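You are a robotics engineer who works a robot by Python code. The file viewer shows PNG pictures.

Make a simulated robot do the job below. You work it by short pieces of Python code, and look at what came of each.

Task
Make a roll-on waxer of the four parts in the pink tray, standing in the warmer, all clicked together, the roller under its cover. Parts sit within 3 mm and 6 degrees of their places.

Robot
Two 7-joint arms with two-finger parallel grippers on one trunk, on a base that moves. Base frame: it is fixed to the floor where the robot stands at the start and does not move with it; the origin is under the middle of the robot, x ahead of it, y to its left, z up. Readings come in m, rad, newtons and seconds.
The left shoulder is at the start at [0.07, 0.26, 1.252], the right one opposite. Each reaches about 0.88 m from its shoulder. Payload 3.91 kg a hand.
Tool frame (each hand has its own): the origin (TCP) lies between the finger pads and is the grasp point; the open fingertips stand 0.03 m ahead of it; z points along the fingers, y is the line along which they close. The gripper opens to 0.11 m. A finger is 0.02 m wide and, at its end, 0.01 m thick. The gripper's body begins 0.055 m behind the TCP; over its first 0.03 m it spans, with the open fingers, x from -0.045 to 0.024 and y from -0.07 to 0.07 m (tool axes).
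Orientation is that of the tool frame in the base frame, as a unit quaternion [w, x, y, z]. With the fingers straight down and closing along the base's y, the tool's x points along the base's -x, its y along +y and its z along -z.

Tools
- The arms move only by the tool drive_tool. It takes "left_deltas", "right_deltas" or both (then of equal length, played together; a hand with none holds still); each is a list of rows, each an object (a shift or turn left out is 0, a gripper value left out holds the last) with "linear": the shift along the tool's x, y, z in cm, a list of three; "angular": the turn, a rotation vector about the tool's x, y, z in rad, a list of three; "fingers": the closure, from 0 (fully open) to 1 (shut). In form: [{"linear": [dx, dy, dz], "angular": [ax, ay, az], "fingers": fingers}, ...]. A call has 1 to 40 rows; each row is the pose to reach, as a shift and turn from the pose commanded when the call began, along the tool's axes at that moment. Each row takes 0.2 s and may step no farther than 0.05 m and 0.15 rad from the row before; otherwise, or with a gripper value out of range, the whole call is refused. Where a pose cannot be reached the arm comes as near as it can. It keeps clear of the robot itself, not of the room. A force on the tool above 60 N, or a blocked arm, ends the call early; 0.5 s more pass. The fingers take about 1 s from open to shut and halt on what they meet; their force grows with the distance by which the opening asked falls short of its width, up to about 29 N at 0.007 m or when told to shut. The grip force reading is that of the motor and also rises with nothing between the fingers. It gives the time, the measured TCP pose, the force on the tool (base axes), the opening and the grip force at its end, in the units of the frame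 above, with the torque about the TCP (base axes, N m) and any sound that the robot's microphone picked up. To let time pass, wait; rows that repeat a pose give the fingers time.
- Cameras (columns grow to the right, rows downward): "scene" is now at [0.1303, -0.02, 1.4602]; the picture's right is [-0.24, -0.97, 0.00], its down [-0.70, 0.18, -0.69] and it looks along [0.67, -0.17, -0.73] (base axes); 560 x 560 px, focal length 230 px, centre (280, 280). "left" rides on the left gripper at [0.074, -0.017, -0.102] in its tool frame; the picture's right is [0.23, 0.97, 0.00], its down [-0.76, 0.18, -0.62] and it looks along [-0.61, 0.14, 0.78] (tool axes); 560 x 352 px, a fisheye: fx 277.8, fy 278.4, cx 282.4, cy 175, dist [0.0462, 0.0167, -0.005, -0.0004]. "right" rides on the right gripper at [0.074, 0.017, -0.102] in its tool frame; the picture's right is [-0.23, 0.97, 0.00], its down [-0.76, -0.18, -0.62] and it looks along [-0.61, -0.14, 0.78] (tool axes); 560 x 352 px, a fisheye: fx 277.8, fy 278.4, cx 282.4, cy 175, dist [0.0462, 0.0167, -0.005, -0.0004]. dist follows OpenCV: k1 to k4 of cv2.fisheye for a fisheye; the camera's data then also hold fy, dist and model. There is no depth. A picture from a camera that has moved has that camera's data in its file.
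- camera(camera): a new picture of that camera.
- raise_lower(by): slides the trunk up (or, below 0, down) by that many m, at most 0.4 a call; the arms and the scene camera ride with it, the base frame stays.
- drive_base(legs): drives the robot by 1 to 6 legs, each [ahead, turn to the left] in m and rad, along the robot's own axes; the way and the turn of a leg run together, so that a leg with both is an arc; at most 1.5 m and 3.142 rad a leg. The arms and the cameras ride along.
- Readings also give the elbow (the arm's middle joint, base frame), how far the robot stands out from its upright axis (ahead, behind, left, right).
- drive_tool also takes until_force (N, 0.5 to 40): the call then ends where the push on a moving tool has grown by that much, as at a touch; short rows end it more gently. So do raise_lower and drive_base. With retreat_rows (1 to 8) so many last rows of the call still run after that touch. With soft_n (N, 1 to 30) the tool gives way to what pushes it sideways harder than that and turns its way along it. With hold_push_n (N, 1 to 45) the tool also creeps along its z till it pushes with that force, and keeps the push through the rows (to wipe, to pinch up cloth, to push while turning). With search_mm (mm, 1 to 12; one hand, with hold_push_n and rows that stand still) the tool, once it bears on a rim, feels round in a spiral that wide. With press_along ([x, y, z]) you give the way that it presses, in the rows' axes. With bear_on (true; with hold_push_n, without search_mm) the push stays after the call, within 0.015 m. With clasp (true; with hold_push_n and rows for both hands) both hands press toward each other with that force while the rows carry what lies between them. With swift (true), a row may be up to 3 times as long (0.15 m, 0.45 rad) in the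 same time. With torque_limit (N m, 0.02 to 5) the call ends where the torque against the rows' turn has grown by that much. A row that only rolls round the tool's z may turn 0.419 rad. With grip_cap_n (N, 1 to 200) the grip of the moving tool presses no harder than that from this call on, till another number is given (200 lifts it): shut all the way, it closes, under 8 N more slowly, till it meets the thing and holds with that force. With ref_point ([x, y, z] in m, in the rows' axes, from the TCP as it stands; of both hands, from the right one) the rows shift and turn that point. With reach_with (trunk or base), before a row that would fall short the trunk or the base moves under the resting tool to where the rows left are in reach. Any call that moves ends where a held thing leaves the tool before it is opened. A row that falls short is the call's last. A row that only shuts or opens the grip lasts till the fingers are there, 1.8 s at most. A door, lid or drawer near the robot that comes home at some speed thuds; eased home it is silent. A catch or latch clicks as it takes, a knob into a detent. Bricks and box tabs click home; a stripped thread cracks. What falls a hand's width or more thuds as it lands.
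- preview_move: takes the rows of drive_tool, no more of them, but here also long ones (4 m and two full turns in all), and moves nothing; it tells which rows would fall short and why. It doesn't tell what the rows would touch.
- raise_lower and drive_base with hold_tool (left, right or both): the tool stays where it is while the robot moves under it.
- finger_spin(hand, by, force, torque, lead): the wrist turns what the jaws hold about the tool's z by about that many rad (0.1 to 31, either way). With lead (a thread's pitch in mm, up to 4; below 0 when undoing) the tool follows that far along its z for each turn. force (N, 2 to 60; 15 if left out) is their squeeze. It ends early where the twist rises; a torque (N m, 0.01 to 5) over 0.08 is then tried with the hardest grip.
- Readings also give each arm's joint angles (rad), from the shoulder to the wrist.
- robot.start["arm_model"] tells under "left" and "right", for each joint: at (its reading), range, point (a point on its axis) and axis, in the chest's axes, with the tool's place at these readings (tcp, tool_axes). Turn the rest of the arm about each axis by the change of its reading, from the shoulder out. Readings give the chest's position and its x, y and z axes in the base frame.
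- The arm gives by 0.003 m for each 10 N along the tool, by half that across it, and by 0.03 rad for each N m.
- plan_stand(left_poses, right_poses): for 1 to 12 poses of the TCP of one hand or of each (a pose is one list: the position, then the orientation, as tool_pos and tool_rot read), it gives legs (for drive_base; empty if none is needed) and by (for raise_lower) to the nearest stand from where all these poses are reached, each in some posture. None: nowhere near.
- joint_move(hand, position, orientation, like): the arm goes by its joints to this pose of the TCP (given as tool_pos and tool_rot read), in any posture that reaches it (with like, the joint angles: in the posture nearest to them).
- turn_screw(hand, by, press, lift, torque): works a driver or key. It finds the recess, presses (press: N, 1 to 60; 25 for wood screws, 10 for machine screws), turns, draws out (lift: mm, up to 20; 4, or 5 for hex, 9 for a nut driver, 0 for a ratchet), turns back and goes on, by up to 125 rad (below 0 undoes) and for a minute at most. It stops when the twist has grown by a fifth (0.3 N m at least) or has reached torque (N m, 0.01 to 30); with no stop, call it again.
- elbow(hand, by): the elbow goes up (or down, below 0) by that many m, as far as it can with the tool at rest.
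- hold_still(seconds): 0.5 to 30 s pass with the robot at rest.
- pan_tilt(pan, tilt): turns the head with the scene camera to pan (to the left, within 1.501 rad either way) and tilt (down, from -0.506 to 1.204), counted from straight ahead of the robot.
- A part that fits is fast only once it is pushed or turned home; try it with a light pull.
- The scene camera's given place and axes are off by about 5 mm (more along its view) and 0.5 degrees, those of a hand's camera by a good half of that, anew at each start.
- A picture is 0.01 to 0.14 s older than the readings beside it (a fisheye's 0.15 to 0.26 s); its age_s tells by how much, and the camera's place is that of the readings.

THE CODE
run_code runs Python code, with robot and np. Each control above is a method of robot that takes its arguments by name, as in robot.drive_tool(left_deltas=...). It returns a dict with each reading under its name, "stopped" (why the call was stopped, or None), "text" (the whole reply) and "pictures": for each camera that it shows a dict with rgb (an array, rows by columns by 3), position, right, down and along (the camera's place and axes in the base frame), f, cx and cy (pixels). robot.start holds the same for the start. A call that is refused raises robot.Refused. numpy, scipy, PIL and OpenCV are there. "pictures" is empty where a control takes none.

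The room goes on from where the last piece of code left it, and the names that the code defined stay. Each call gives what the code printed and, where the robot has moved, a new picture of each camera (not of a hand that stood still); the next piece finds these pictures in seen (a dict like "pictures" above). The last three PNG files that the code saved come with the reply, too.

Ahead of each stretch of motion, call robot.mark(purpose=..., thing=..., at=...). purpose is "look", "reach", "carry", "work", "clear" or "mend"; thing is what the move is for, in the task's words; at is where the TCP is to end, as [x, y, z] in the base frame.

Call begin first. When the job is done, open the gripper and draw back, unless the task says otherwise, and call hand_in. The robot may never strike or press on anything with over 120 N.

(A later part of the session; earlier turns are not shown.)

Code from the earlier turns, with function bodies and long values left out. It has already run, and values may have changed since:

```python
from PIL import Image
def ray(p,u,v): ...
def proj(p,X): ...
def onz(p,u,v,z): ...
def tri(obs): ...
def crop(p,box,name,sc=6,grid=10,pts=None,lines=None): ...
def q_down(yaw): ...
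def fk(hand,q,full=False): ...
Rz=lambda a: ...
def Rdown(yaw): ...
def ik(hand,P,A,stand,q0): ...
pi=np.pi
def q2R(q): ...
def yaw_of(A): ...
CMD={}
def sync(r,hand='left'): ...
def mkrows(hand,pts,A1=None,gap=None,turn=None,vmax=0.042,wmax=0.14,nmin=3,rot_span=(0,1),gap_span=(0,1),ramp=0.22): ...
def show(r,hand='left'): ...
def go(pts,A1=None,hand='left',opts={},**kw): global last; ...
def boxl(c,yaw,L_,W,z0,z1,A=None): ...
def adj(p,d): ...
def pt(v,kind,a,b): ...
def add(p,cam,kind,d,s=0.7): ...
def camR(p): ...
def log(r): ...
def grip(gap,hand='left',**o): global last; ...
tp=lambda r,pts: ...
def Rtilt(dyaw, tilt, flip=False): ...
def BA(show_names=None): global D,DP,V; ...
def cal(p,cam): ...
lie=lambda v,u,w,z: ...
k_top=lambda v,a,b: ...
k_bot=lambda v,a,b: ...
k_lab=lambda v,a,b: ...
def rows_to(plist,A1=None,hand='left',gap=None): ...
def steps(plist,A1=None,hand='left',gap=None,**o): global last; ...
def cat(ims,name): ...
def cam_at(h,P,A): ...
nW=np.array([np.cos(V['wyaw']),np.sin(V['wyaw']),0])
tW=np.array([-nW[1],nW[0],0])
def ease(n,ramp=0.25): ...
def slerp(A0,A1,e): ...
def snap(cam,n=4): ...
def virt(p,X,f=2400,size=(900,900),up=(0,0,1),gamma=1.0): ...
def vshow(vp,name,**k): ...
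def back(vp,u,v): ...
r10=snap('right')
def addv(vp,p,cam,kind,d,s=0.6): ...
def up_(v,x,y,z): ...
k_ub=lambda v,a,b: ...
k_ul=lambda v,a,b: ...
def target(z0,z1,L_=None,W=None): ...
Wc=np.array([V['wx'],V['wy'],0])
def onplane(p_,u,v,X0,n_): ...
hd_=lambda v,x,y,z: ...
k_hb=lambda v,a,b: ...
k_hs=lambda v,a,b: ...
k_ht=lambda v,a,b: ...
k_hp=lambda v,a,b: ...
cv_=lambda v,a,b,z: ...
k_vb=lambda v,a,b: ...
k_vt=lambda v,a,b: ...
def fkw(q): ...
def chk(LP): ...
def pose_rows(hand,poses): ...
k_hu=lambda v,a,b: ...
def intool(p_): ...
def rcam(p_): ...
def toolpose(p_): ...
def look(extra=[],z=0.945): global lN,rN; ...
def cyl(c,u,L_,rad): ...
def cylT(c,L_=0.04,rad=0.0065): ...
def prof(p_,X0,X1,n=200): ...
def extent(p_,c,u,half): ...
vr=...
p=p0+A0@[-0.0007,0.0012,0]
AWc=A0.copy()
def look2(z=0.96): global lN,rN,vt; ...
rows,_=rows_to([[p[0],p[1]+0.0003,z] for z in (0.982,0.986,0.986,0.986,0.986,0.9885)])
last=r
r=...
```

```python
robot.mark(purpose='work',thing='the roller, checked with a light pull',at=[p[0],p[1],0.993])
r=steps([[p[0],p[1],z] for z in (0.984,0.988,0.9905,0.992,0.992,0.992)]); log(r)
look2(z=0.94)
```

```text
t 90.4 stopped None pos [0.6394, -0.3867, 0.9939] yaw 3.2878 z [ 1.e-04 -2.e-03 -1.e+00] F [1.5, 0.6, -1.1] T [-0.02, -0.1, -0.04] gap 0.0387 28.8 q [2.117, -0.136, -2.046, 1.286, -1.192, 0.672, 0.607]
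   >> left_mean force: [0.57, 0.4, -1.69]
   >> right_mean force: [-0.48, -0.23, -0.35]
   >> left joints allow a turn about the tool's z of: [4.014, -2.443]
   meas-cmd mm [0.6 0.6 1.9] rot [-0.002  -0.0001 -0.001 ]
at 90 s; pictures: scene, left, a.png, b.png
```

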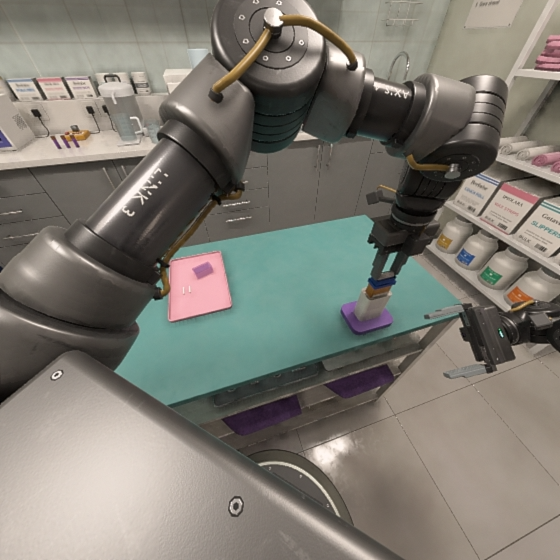

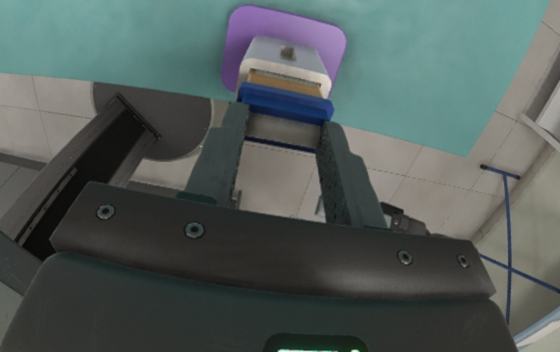

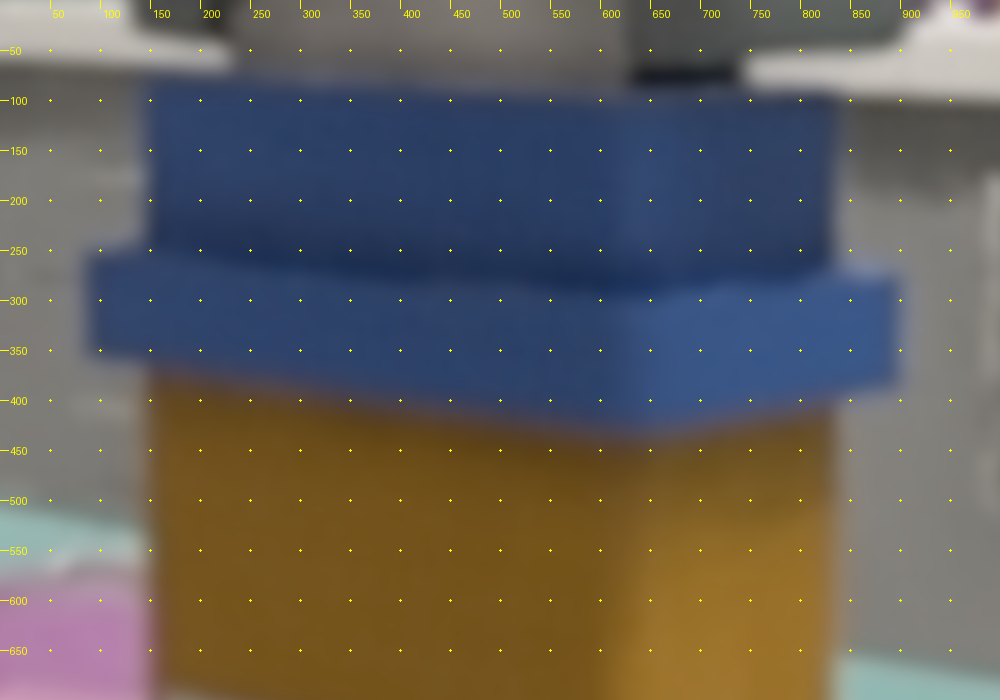

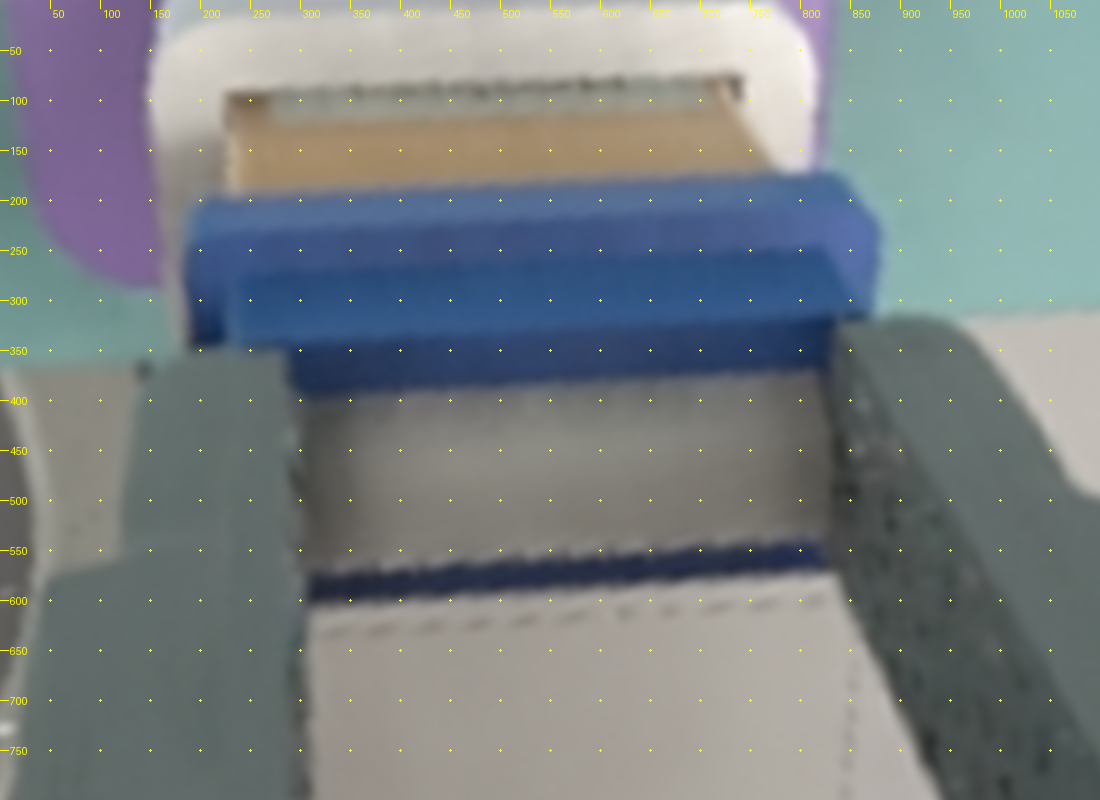

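```python
robot.mark(purpose='carry',thing='the waxer, back down in the warmer',at=[p[0],p[1],0.989])
r=steps([[p[0],p[1],z] for z in (0.9895,0.9875,0.987)]); log(r)
robot.mark(purpose='clear',thing='the roller',at=[p[0],p[1],1.02])
r=grip(0.05); log(r); l27=snap('left'); G27=r
p0=CMD['left'][0]; VC=np.array([V['vx'],V['vy'],0]); AV=Rdown(V['vyaw']+pi/2)
pts=[p0+[0,0,0.06],[0.76,-0.2,1.01],[VC[0],VC[1]-0.0015,0.93],[VC[0],VC[1]-0.0015,0.882]]
kw=dict(gap=0.045,gap_span=(0.3,1),rot_span=(0.08,0.95))
rows,way,_=mkrows('left',pts,AV,**kw); print(way[:5].round(3))
pv=robot.preview_move(left_deltas=rows)['text']; print(pv)
if 'every row' in pv:
    robot.mark(purpose='reach',thing='the cover',at=[VC[0],VC[1],0.841])
    r=go(pts,AV,**kw); log(r)
    l28=snap('left'); r28=snap('right'); G28=r
    vu=np.array([np.sin(V['vyaw']),-np.cos(V['vyaw']),0])
    v28=virt(cal(l28,'left'),VC+[0,0,0.817],2200,(800,1000),up=vu,gamma=1.4); vshow(v28,'a.png',pts=[k(V,a,b) for k in (k_vt,k_vb) for a in(-1,1) for b in(-1,1)])
    vshow(virt(rcam(r10),VC+[0,0,0.817],6000,(800,500)),'b.png')
```

```text
t 91.1 stopped None pos [0.6392, -0.3873, 0.9894] yaw 3.2878 z [ 1.e-04 -2.e-03 -1.e+00] F [2.0, 0.7, 2.5] T [0.04, -0.1, -0.01] gap 0.0387 29.0 q [2.11, -0.136, -2.044, 1.288, -1.189, 0.661, 0.611]
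   >> left joints allow a turn about the tool's z of: [4.014, -2.443]
   meas-cmd mm [ 0.4 -0.   2.4] rot [-0.002  -0.0001 -0.001 ]
t 92.3 stopped None pos [0.6393, -0.3877, 0.9893] yaw 3.2878 z [ 0.0021 -0.0018 -1.    ] F [-0.4, 0.7, 0.3] T [-0.05, -0.01, -0.02] gap 0.05 0.0 q [2.11, -0.138, -2.046, 1.286, -1.189, 0.661, 0.609]
   >> left_mean force: [0.2, -0.31, 0.3]
   >> right_mean force: [0.02, -0.28, -0.1]
   >> left joints allow a turn about the tool's z of: [4.014, -2.443]
   meas-cmd mm [ 0.5 -0.4  2.3] rot [-0.0018 -0.0021 -0.001 ]
[[ 0.639 -0.387  0.992]
 [ 0.641 -0.384  1.007]
 [ 0.651 -0.369  1.025]
 [ 0.67  -0.34   1.033]
 [ 0.692 -0.306  1.031]]
every row is in reach
t 96.3 stopped None pos [0.8788, 0.0563, 0.8818] yaw 2.0916 z [-7.0e-04  2.7e-03 -1.0e+00] F [-0.2, 0.0, 0.0] T [0.03, 0.01, 0.02] gap 0.045 0.1 q [2.128, 0.976, -2.356, 1.695, -1.229, 0.258, -1.367]
   >> left joints allow a turn about the tool's z of: [1.571, -4.363]
   meas-cmd mm [-1.   1.5 -0.2] rot [ 0.0027  0.0007 -0.0001]
at 96 s; pictures: scene, left, a.png, b.png
```

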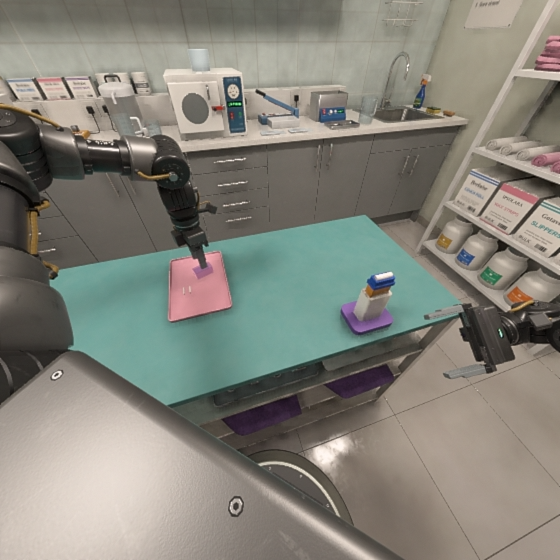

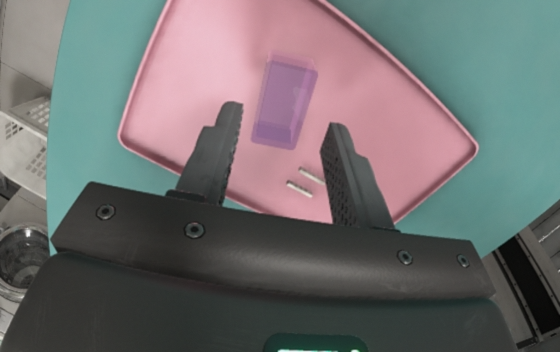

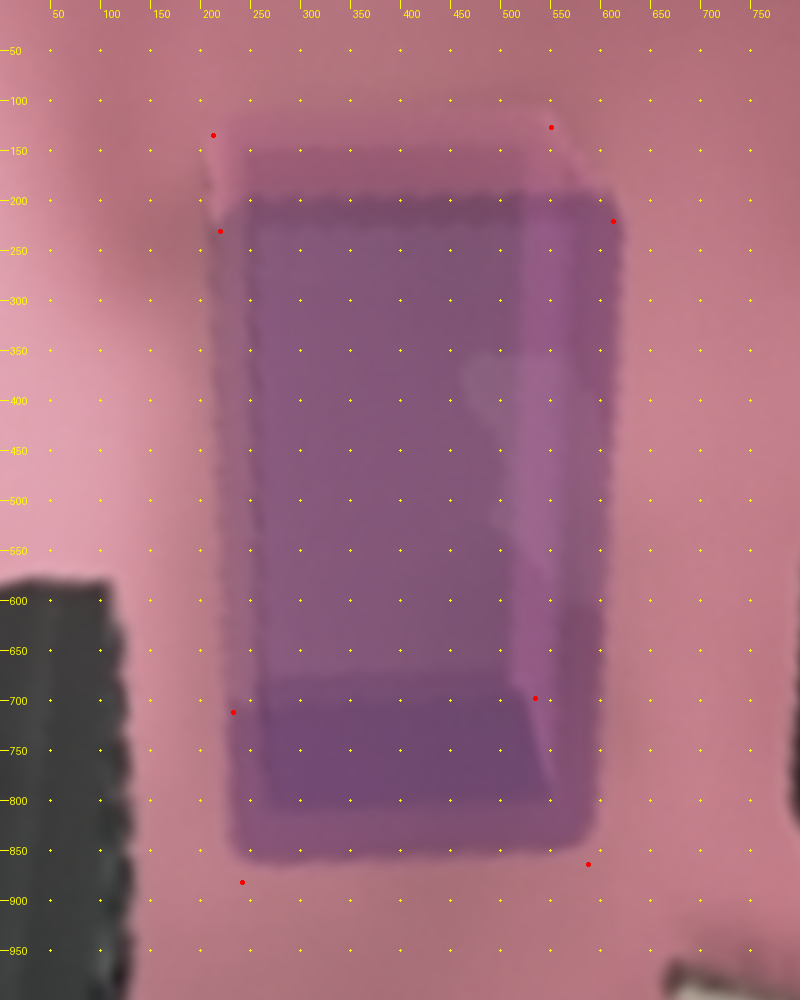

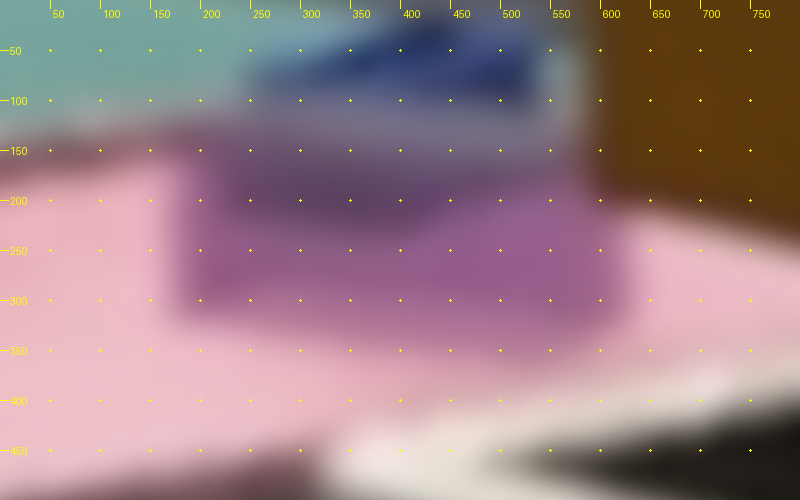

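```python
o=np.array([onz(v28,u,v,0.8305) for u,v in [(205,199),(626,188),(595,850),(230,870)]]); VC=o.mean(0); d=o[2]+o[3]-o[0]-o[1]; vy=np.arctan2(d[1],d[0])
print(VC,vy,np.linalg.norm(d)/2,np.linalg.norm(o[0]-o[1]),np.linalg.norm(o[2]-o[3]))
r=go([[VC[0]+0.0005,VC[1]-0.0013,0.8415]],Rdown(vy+0.001),vmax=0.013); log(r)
e=np.array(r['left_tool_pos'])-VC; print(e)
if not r['stopped'] and np.linalg.norm(e[:2])<0.003:
    r=grip(0); log(r); G29=r
l29=snap('left')
vt=virt(intool(l29),[0,0,0.02],1700,(900,1000),up=(1,0,0),gamma=1)
zt=r['left_tool_pos'][2]-0.8305
vshow(vt,'a.png',lines=boxl((0,0),0,V['hL'],V['hW'],zt,zt+V['vH']))
```

```text
[0.88079324 0.05484039 0.8305    ] 2.089757045240296 0.05538270728861281 0.03005893688789812 0.02969295698550369
t 97.4 stopped None pos [0.8822, 0.0555, 0.8422] yaw 2.0916 z [-7.0e-04  2.7e-03 -1.0e+00] F [-0.2, 0.1, 0.7] T [-0.03, 0.0, -0.01] gap 0.045 0.1 q [1.995, 0.986, -2.297, 1.656, -1.19, 0.195, -1.386]
   >> left joints allow a turn about the tool's z of: [1.571, -4.363]
   meas-cmd mm [0.9 2.  0.7] rot [0.0027 0.0007 0.0009]
[0.00140676 0.00065961 0.0117    ]
t 98.4 stopped None pos [0.8818, 0.054, 0.8418] yaw 2.0916 z [-7.0e-04  2.7e-03 -1.0e+00] F [0.3, 0.9, 0.8] T [-0.04, 0.0, 0.01] gap 0.0293 28.7 q [1.995, 0.986, -2.297, 1.66, -1.19, 0.195, -1.384]
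   >> left_mean force: [-0.05, -0.1, 0.22]
   >> right_mean force: [0.1, 0.0, -0.35]
   >> left joints allow a turn about the tool's z of: [1.571, -4.363]
   meas-cmd mm [0.5 0.5 0.3] rot [0.0027 0.0007 0.0009]
at 98 s; pictures: scene, left, a.png
```

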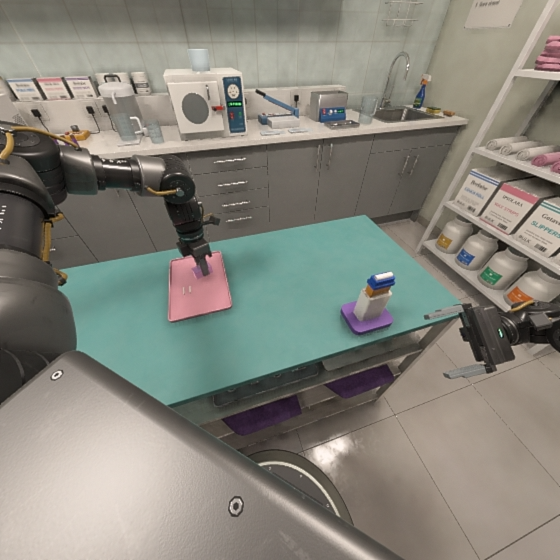

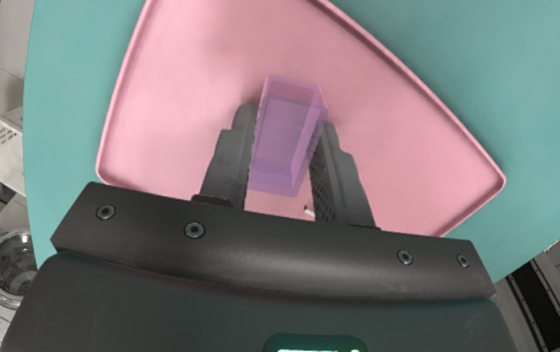

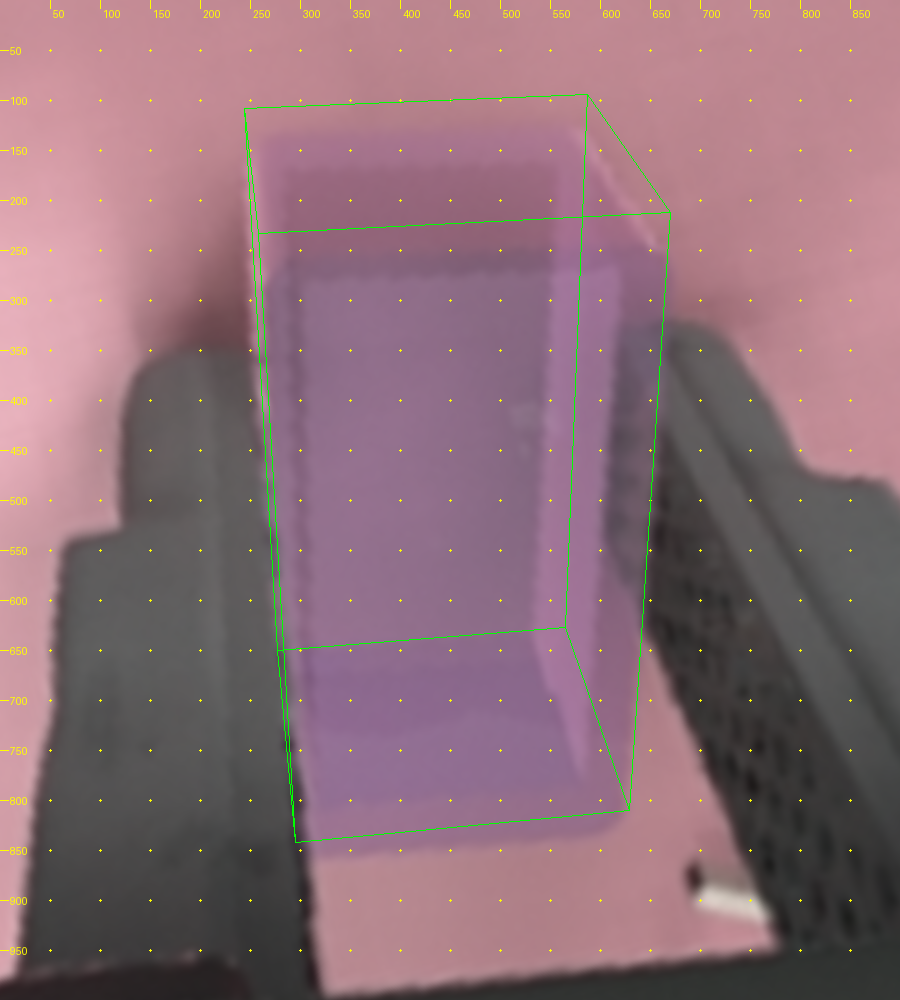

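```python
p0=CMD['left'][0]
pts=[p0+[0,0,0.075],[0.72,-0.28,1.03],[0.639,-0.3882,1.032],[0.639,-0.3882,1.012]]
kw=dict(vmax=0.03,wmax=0.12,rot_span=(0.06,0.93)); AW=Rdown(V['wyaw']+pi/2+0.003)
rows,way,_=mkrows('left',pts,AW,**kw); print(len(rows)); print(way[::3].round(3))
pv=robot.preview_move(left_deltas=rows)['text']; print(pv)
def look3(z=0.965):
    global lN,rN,vt,vr
    lN=snap('left'); rN=snap('right')
    vr=virt(rcam(rN),Wc+[0,0,z],3600,(1000,900),gamma=0.8); vshow(vr,'a.png')
    vt=virt(intool(lN),[0.01,0,0.035],2000,(900,1000),up=(1,0,0),gamma=0.7); vshow(vt,'b.png')
if 'every row' in pv:
    robot.mark(purpose='carry',thing='the cover, over the roller onto the head',at=[0.639,-0.389,0.983])
    r=go(pts,AW,**kw); log(r); look3()
```

```text
25
[[ 0.881  0.053  0.844]
 [ 0.875  0.041  0.881]
 [ 0.847 -0.017  0.931]
 [ 0.812 -0.091  0.965]
 [ 0.774 -0.166  0.991]
 [ 0.735 -0.242  1.014]
 [ 0.691 -0.317  1.03 ]
 [ 0.649 -0.375  1.027]
 [ 0.639 -0.388  1.012]]
every row is in reach
t 103.7 stopped None pos [0.6404, -0.389, 1.0134] yaw 1.7209 z [-0.0083 -0.0035 -1.    ] F [-0.4, 0.1, -0.1] T [0.0, -0.01, -0.03] gap 0.0293 28.6 q [2.135, -0.143, -2.021, 1.237, -1.244, 0.702, -1.016]
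   >> left joints allow a turn about the tool's z of: [2.443, -4.014]
   meas-cmd mm [ 1.4 -0.8  1.4] rot [-0.0034  0.0083  0.0019]
at 104 s; pictures: scene, left, a.png, b.png
```

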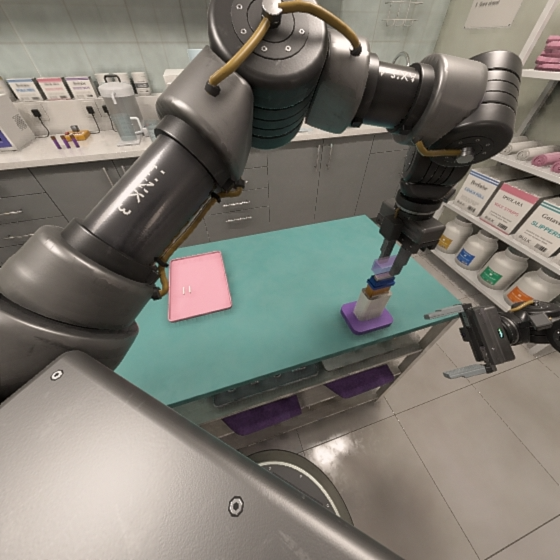

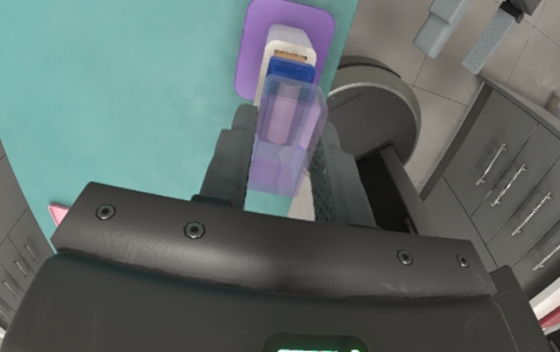

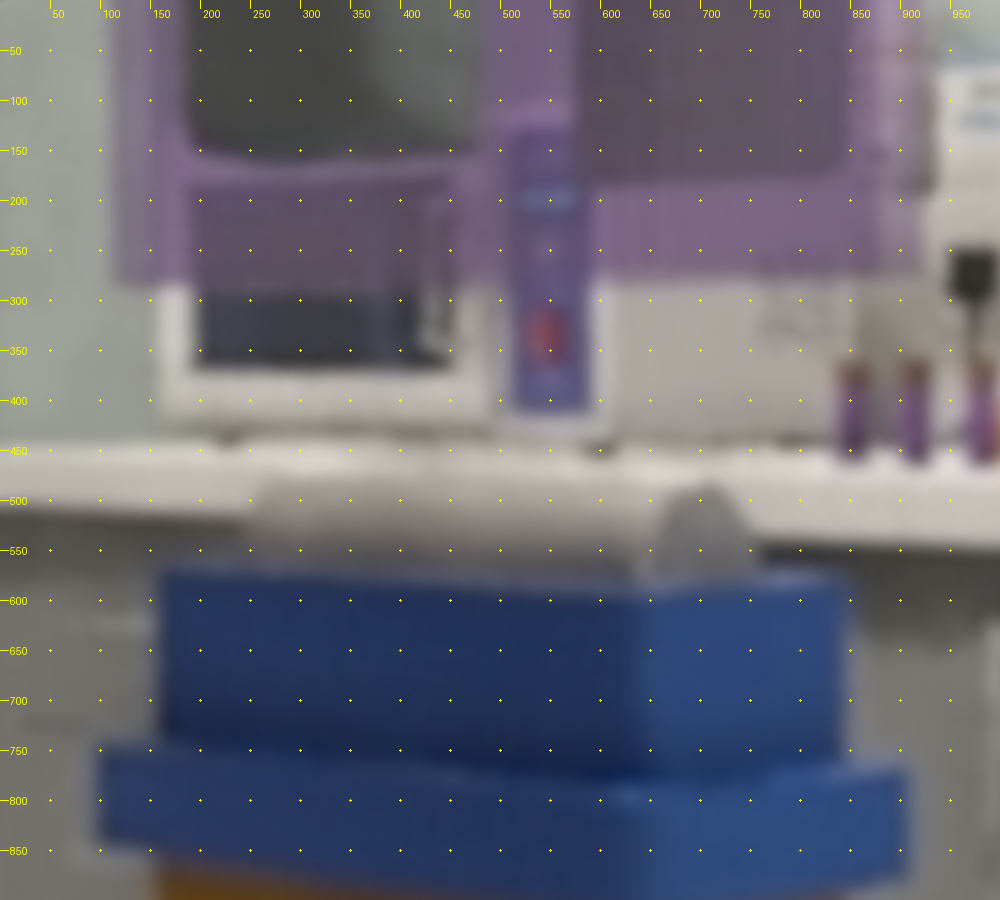

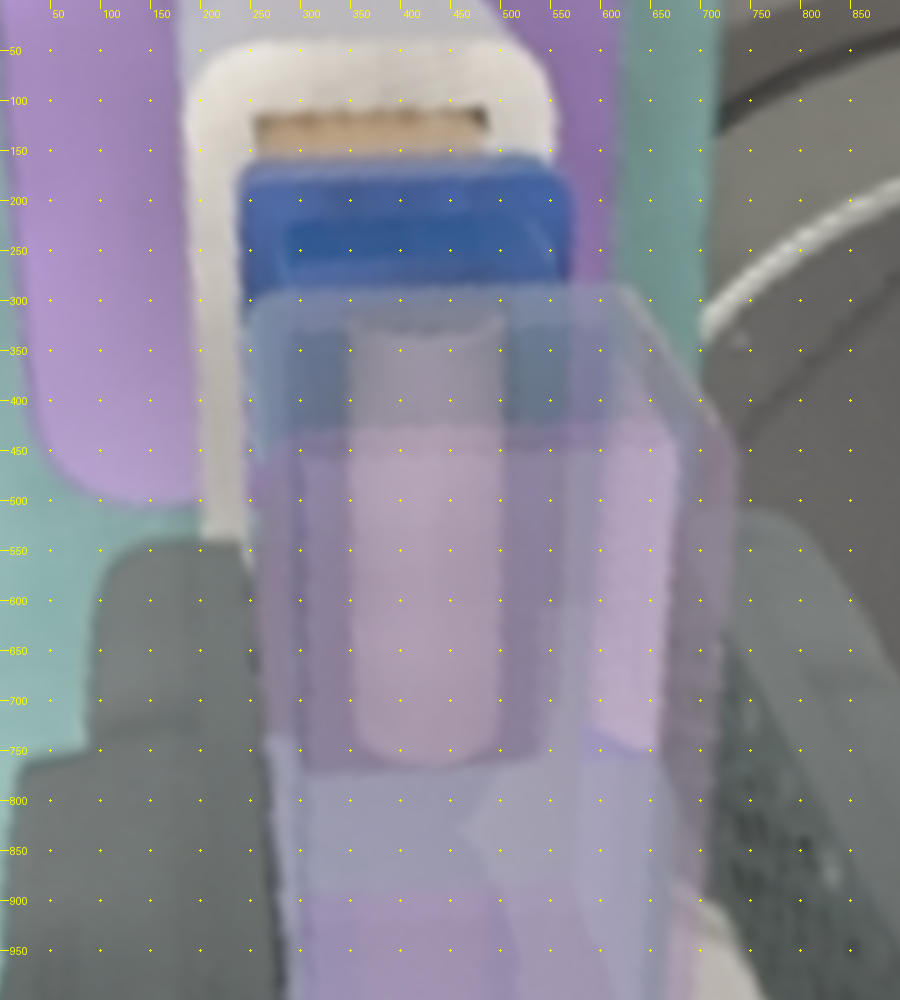

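```python
f_=(onz(vt,239,180,0.0727)+onz(vt,574,170,0.0727))/2; c_=(onz(vt,241,292,0.0387)+onz(vt,636,282,0.0387))/2; c2=(onz(vt,252,436,0.0103)+onz(vt,744,418,0.0103))/2
Am=q2R(last['left_tool_rot']); dw=Am@(f_-c_); print(f_,c_,c2,dw,'right-view',dw[:2]@[0.777,-0.63])
dn=dw@nW; dt=(-0.001-dn*(nW[:2]@[0.777,-0.63]))/(tW[:2]@[0.777,-0.63]); dt=(dt+dw@tW)/2; print(dn,dt)
if abs(dn)<0.003 and abs(dt)<0.003:
    p0,A0=CMD['left']; p=p0+dn*nW+dt*tW; AWc=A0.copy()
    r=steps([[p[0],p[1],z] for z in (1.008,1.001,0.996,0.9945,0.9945)]); log(r); look3()
```

```text
[0.02483075 0.00096227 0.0727    ] [ 0.02541672 -0.00021324  0.0387    ] [2.57290235e-02 4.43416617e-05 1.03000000e-02] [-0.00153039  0.00028611 -0.03398972] right-view -0.0013693579951547404
-0.001472107959547906 0.0002561533285712716
t 104.8 stopped None pos [0.6406, -0.3886, 0.9961] yaw 1.7222 z [-0.0082 -0.0035 -1.    ] F [-0.6, -0.2, -0.3] T [0.0, 0.0, 0.01] gap 0.0293 28.7 q [2.103, -0.131, -2.014, 1.267, -1.229, 0.658, -0.99]
   >> left joints allow a turn about the tool's z of: [2.443, -4.014]
   meas-cmd mm [ 3.1 -0.4  1.6] rot [-0.0034  0.0082  0.0032]
at 105 s; pictures: scene, left, a.png, b.png
```

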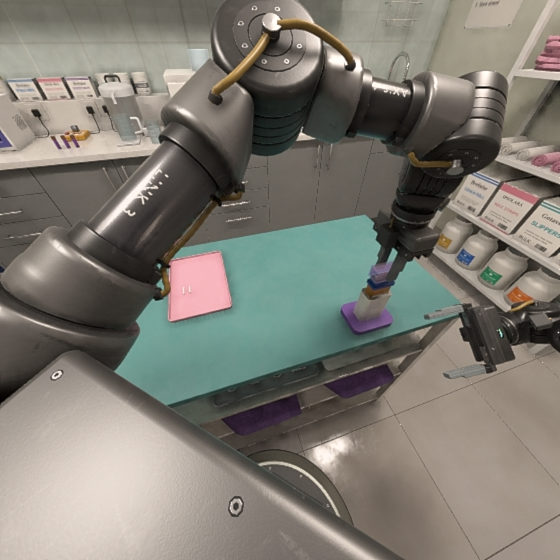

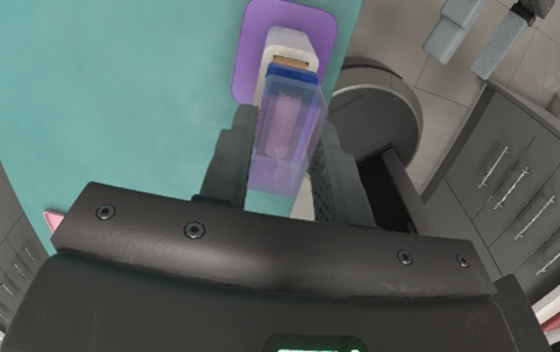

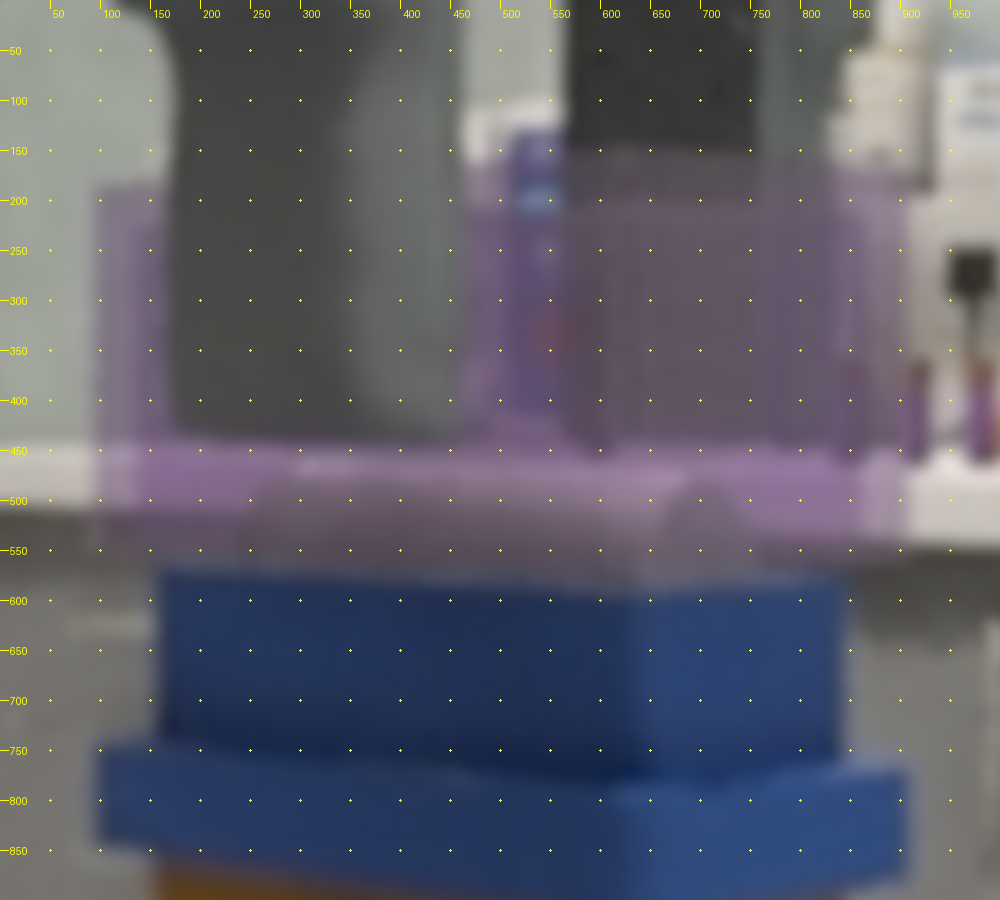

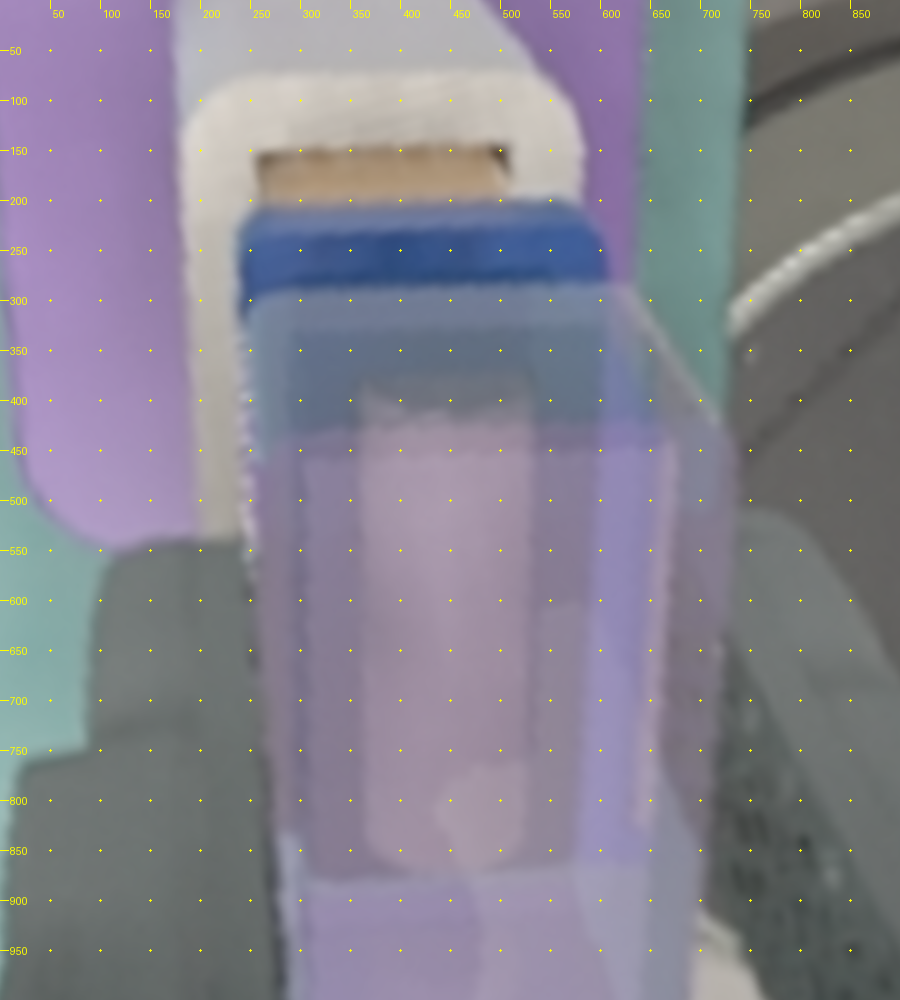

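```python
f_=(onz(vt,238,236,0.0532)+onz(vt,610,224,0.0532))/2; print(f_,c_)
dy=np.clip(f_[1]-(-0.0001),-0.001,0.001)*0.6
p=p+AWc@[0.6*dy,dy,0]
r=steps([[p[0],p[1],z] for z in (0.993,0.9915,0.99,0.987,0.984,0.982,0.9805,0.979)],until_force=6); log(r); look3(0.955)
```

```text
[0.02548464 0.00034426 0.0532    ] [ 0.02541672 -0.00021324  0.0387    ]
t 106.6 stopped None pos [0.6383, -0.3889, 0.9832] yaw 1.7209 z [-2.0e-04  2.8e-03 -1.0e+00] F [1.9, -1.8, 2.5] T [0.04, -0.1, 0.07] gap 0.0293 29.0 q [2.094, -0.143, -2.042, 1.283, -1.192, 0.651, -0.956]
   >> left joints allow a turn about the tool's z of: [2.443, -4.014]
   >> heard: snap
   meas-cmd mm [ 1.  -0.5  4.2] rot [0.0028 0.0002 0.0019]
at 107 s; pictures: scene, left, a.png, b.png
```

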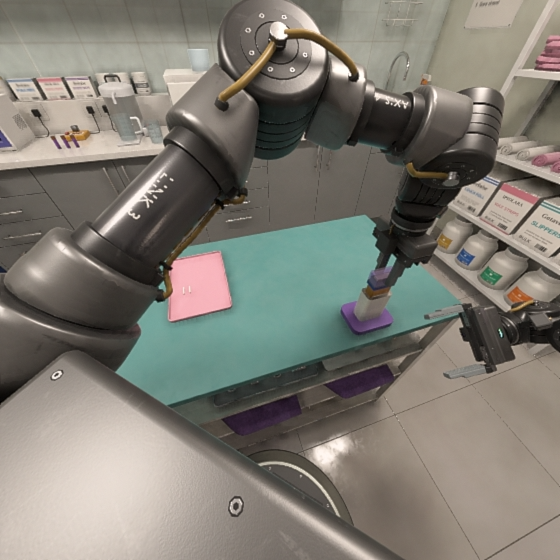

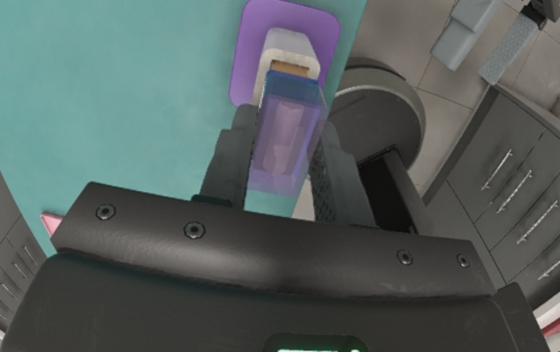

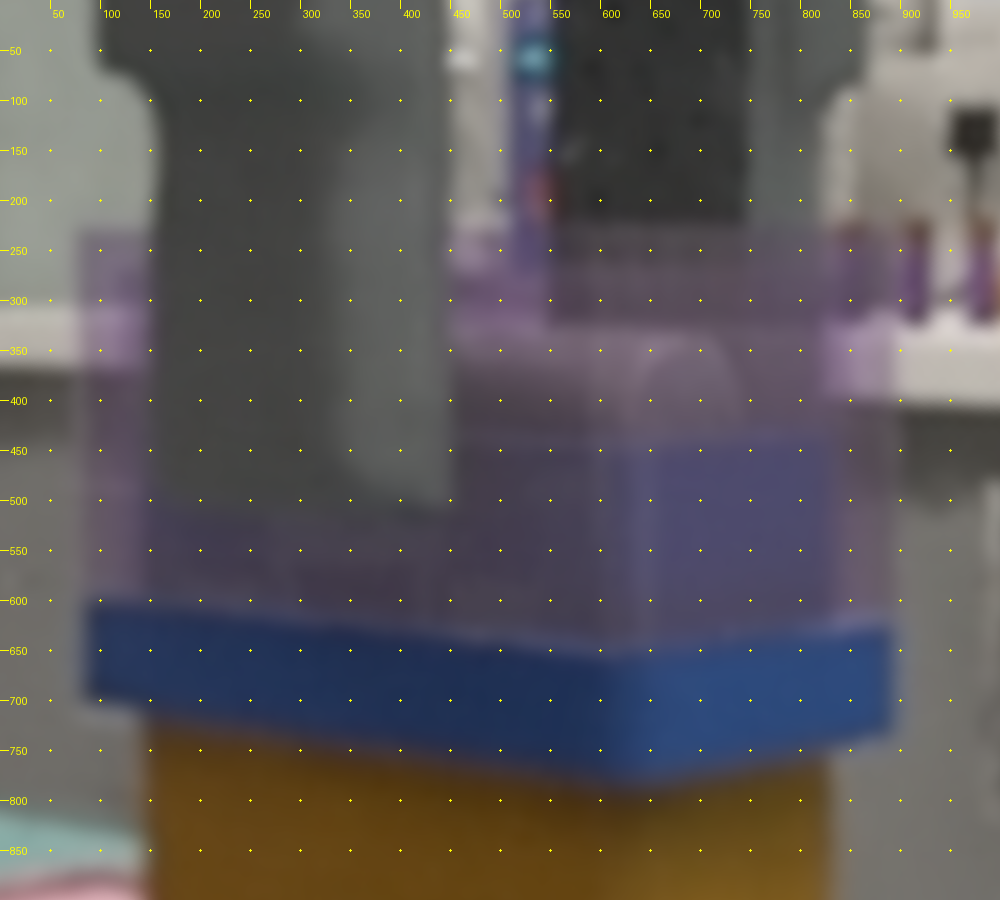

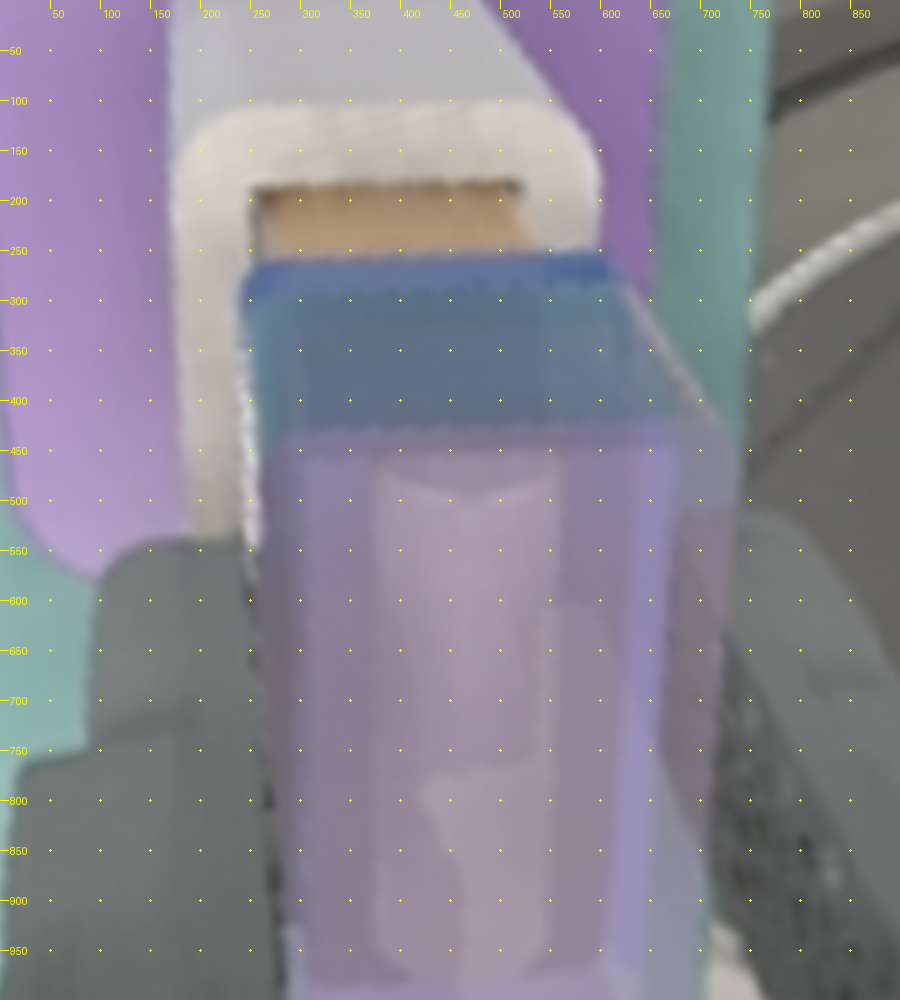

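```python
robot.mark(purpose='work',thing='the cover, checked with a light pull',at=[0.639,-0.389,0.987])
p=p+[0.0007,-0.0004,0]
r=steps([[p[0],p[1],z] for z in (0.982,0.9845,0.986,0.986,0.986)]); log(r); look3(0.955)
```

```text
t 107.7 stopped None pos [0.6404, -0.3882, 0.9873] yaw 1.7209 z [-5.6e-03 -4.0e-04 -1.0e+00] F [-0.4, -1.3, -1.3] T [-0.08, -0.01, 0.03] gap 0.0293 28.9 q [2.101, -0.136, -2.04, 1.283, -1.192, 0.658, -0.963]
   >> left_mean force: [0.28, -1.73, -2.0]
   >> right_mean force: [0.21, -0.16, 0.09]
   >> left joints allow a turn about the tool's z of: [2.443, -4.014]
   meas-cmd mm [2.4 0.6 1.3] rot [-0.0004  0.0056  0.0019]
at 108 s; pictures: scene, left, a.png, b.png
```

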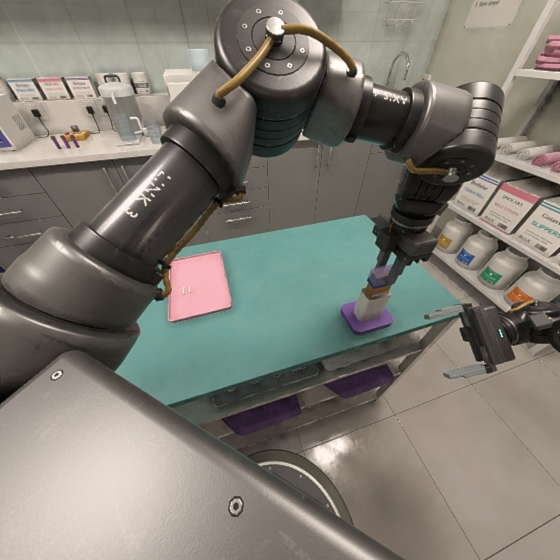

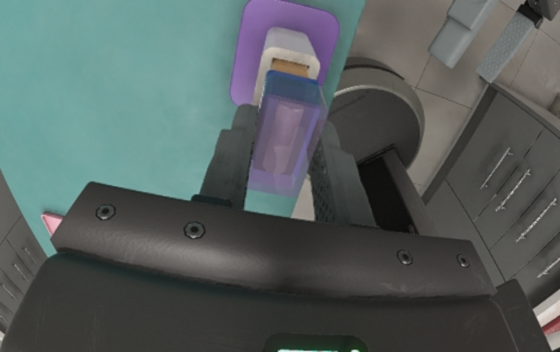

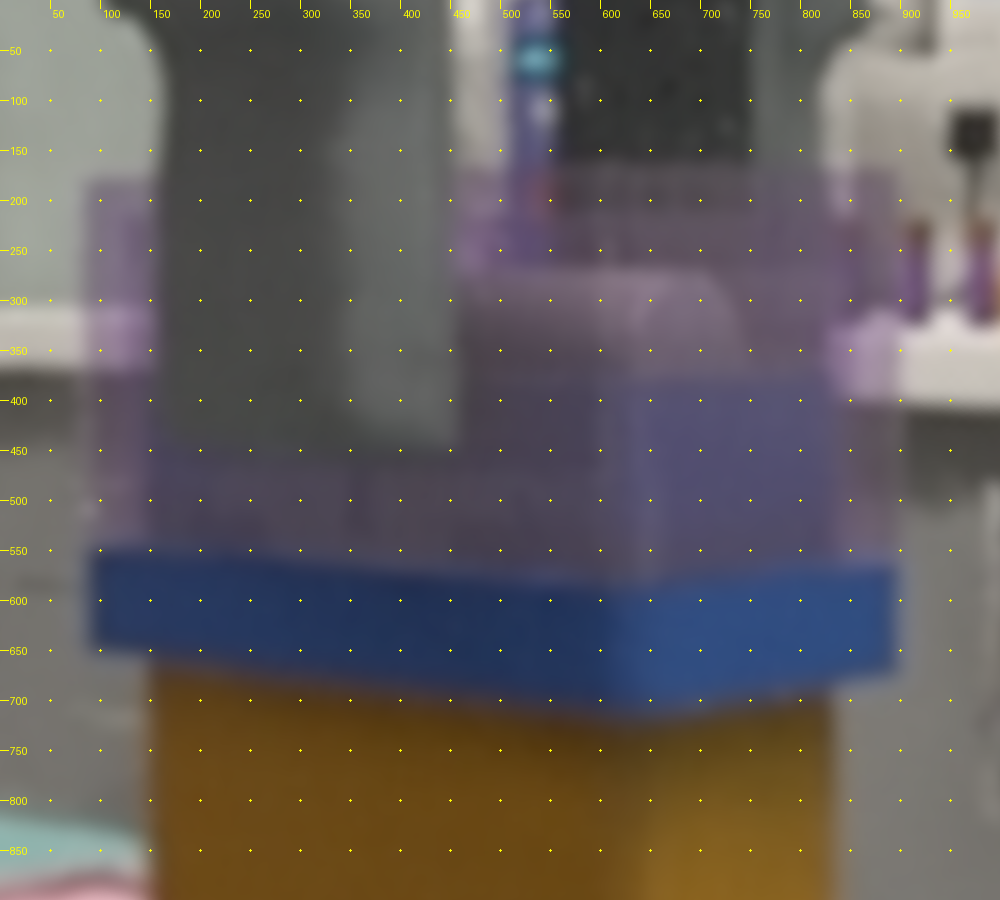

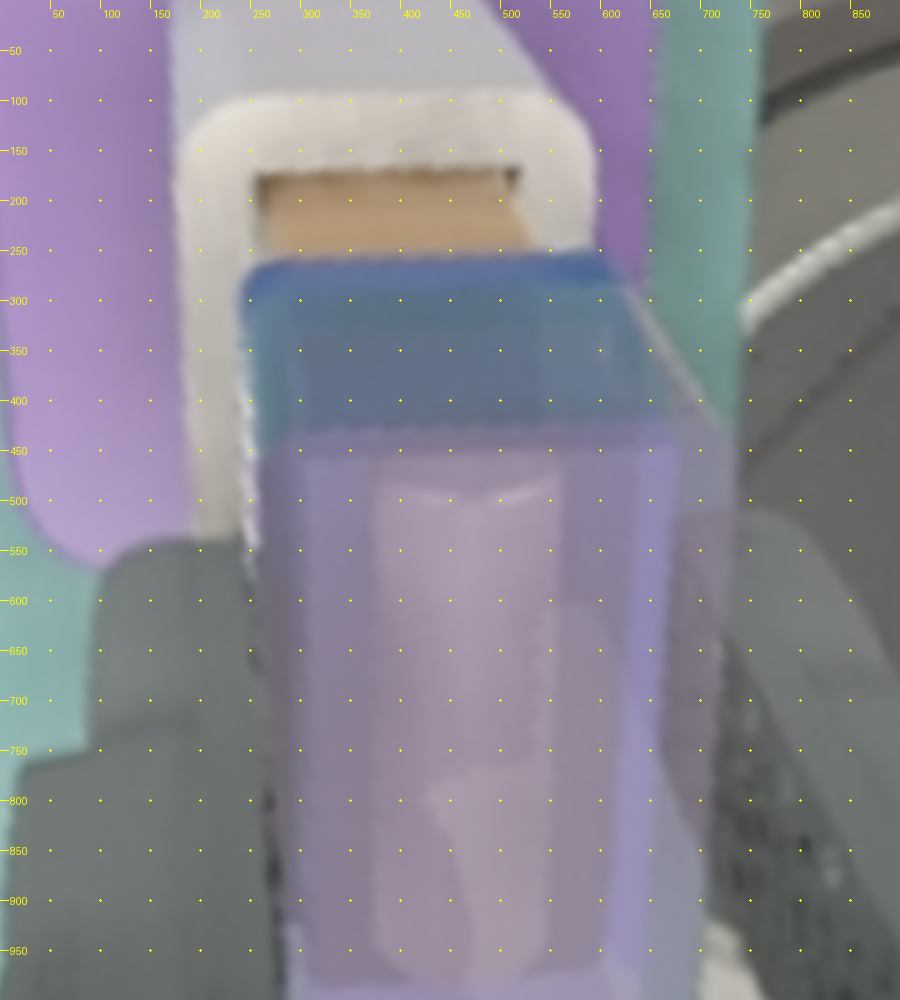

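```python
robot.mark(purpose='carry',thing='the waxer, back down in the warmer',at=[0.639,-0.389,0.983])
r=steps([[p[0],p[1]-0.0003,z] for z in (0.9835,0.981,0.9795)]); log(r)
robot.mark(purpose='clear',thing='the finished waxer',at=[0.65,-0.30,1.09])
r=grip(0.06)
p0,A0=CMD['left']
rows,way,_=mkrows('left',[p0+[0,0,0.085],[0.65,-0.30,1.09]],gap=0.11,vmax=0.03)
Pr,Ar=CMD['right']; RP=[(Pr+np.array([-0.045,-0.035,0.01])*e,Ar) for e in ease(len(rows))]
kw=dict(left_deltas=rows,right_deltas=pose_rows('right',RP))
pv=robot.preview_move(**kw)['text']; print(pv)
if 'every row' in pv:
    r=robot.drive_tool(**kw); last=r; show(r); show(r,'right')
rF=snap('right'); sF=snap('scene'); lF=snap('left')
a=vshow(virt(cal(rF,'right'),Wc+[0,0,0.93],2600,(700,900),gamma=0.8),None,lines=target(0.9067,0.9355))
b=vshow(virt(cal(sF,'scene'),Wc+[0,0,0.89],2600,(700,900),gamma=0.8),None,lines=target(0.82,0.9067,V['wL'],V['wW']))
cat([a,b],'a.png')
```

```text
t 108.4 stopped None pos [0.639, -0.3895, 0.9829] yaw 1.7193 z [-0.0045  0.0039 -1.    ] F [1.3, -0.5, 0.4] T [-0.03, -0.06, 0.01] gap 0.0293 28.8 q [2.094, -0.141, -2.042, 1.281, -1.192, 0.653, -0.96]
   >> left joints allow a turn about the tool's z of: [2.443, -4.014]
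   meas-cmd mm [ 1.  -0.4  3.4] rot [0.0039 0.0045 0.0003]
t 109.2 stopped None pos [0.6385, -0.3903, 0.9822] yaw 1.7194 z [-0.0017  0.0041 -1.    ] F [0.5, -0.2, -0.5] T [0.02, -0.03, 0.0] gap 0.0604 0.1 q [2.091, -0.141, -2.04, 1.285, -1.19, 0.648, -0.956]
   >> left_mean force: [0.53, -0.12, 0.65]
   >> right_mean force: [-0.27, 0.04, 0.22]
   >> left joints allow a turn about the tool's z of: [2.443, -4.014]
every row is in reach
t 111.1 stopped None pos [0.6496, -0.3008, 1.0918] yaw 1.7181 z [-0.0026 -0.003  -1.    ] F [0.3, 0.6, -1.1] T [0.02, 0.0, -0.04] gap 0.1099 0.0 q [2.346, 0.08, -2.004, 1.546, -1.236, 0.78, -0.955]
   >> left joints allow a turn about the tool's z of: [2.443, -4.014]
   >> right joints allow a turn about the tool's z of: [5.934, -1.396]
t 111.1 stopped None pos [0.4569, -0.5278, 0.8926] yaw 6.1121 z [-0.026   0.9909 -0.1318] F [0.6, -0.5, 0.9] T [0.0, -0.01, 0.02] gap 0.1098 0.0 q [1.574, 0.749, -2.185, 1.379, -0.098, 1.538, -2.85]
   >> left joints allow a turn about the tool's z of: [2.443, -4.014]
   >> right joints allow a turn about the tool's z of: [5.934, -1.396]
at 111 s; pictures: scene, right, left, a.png
```

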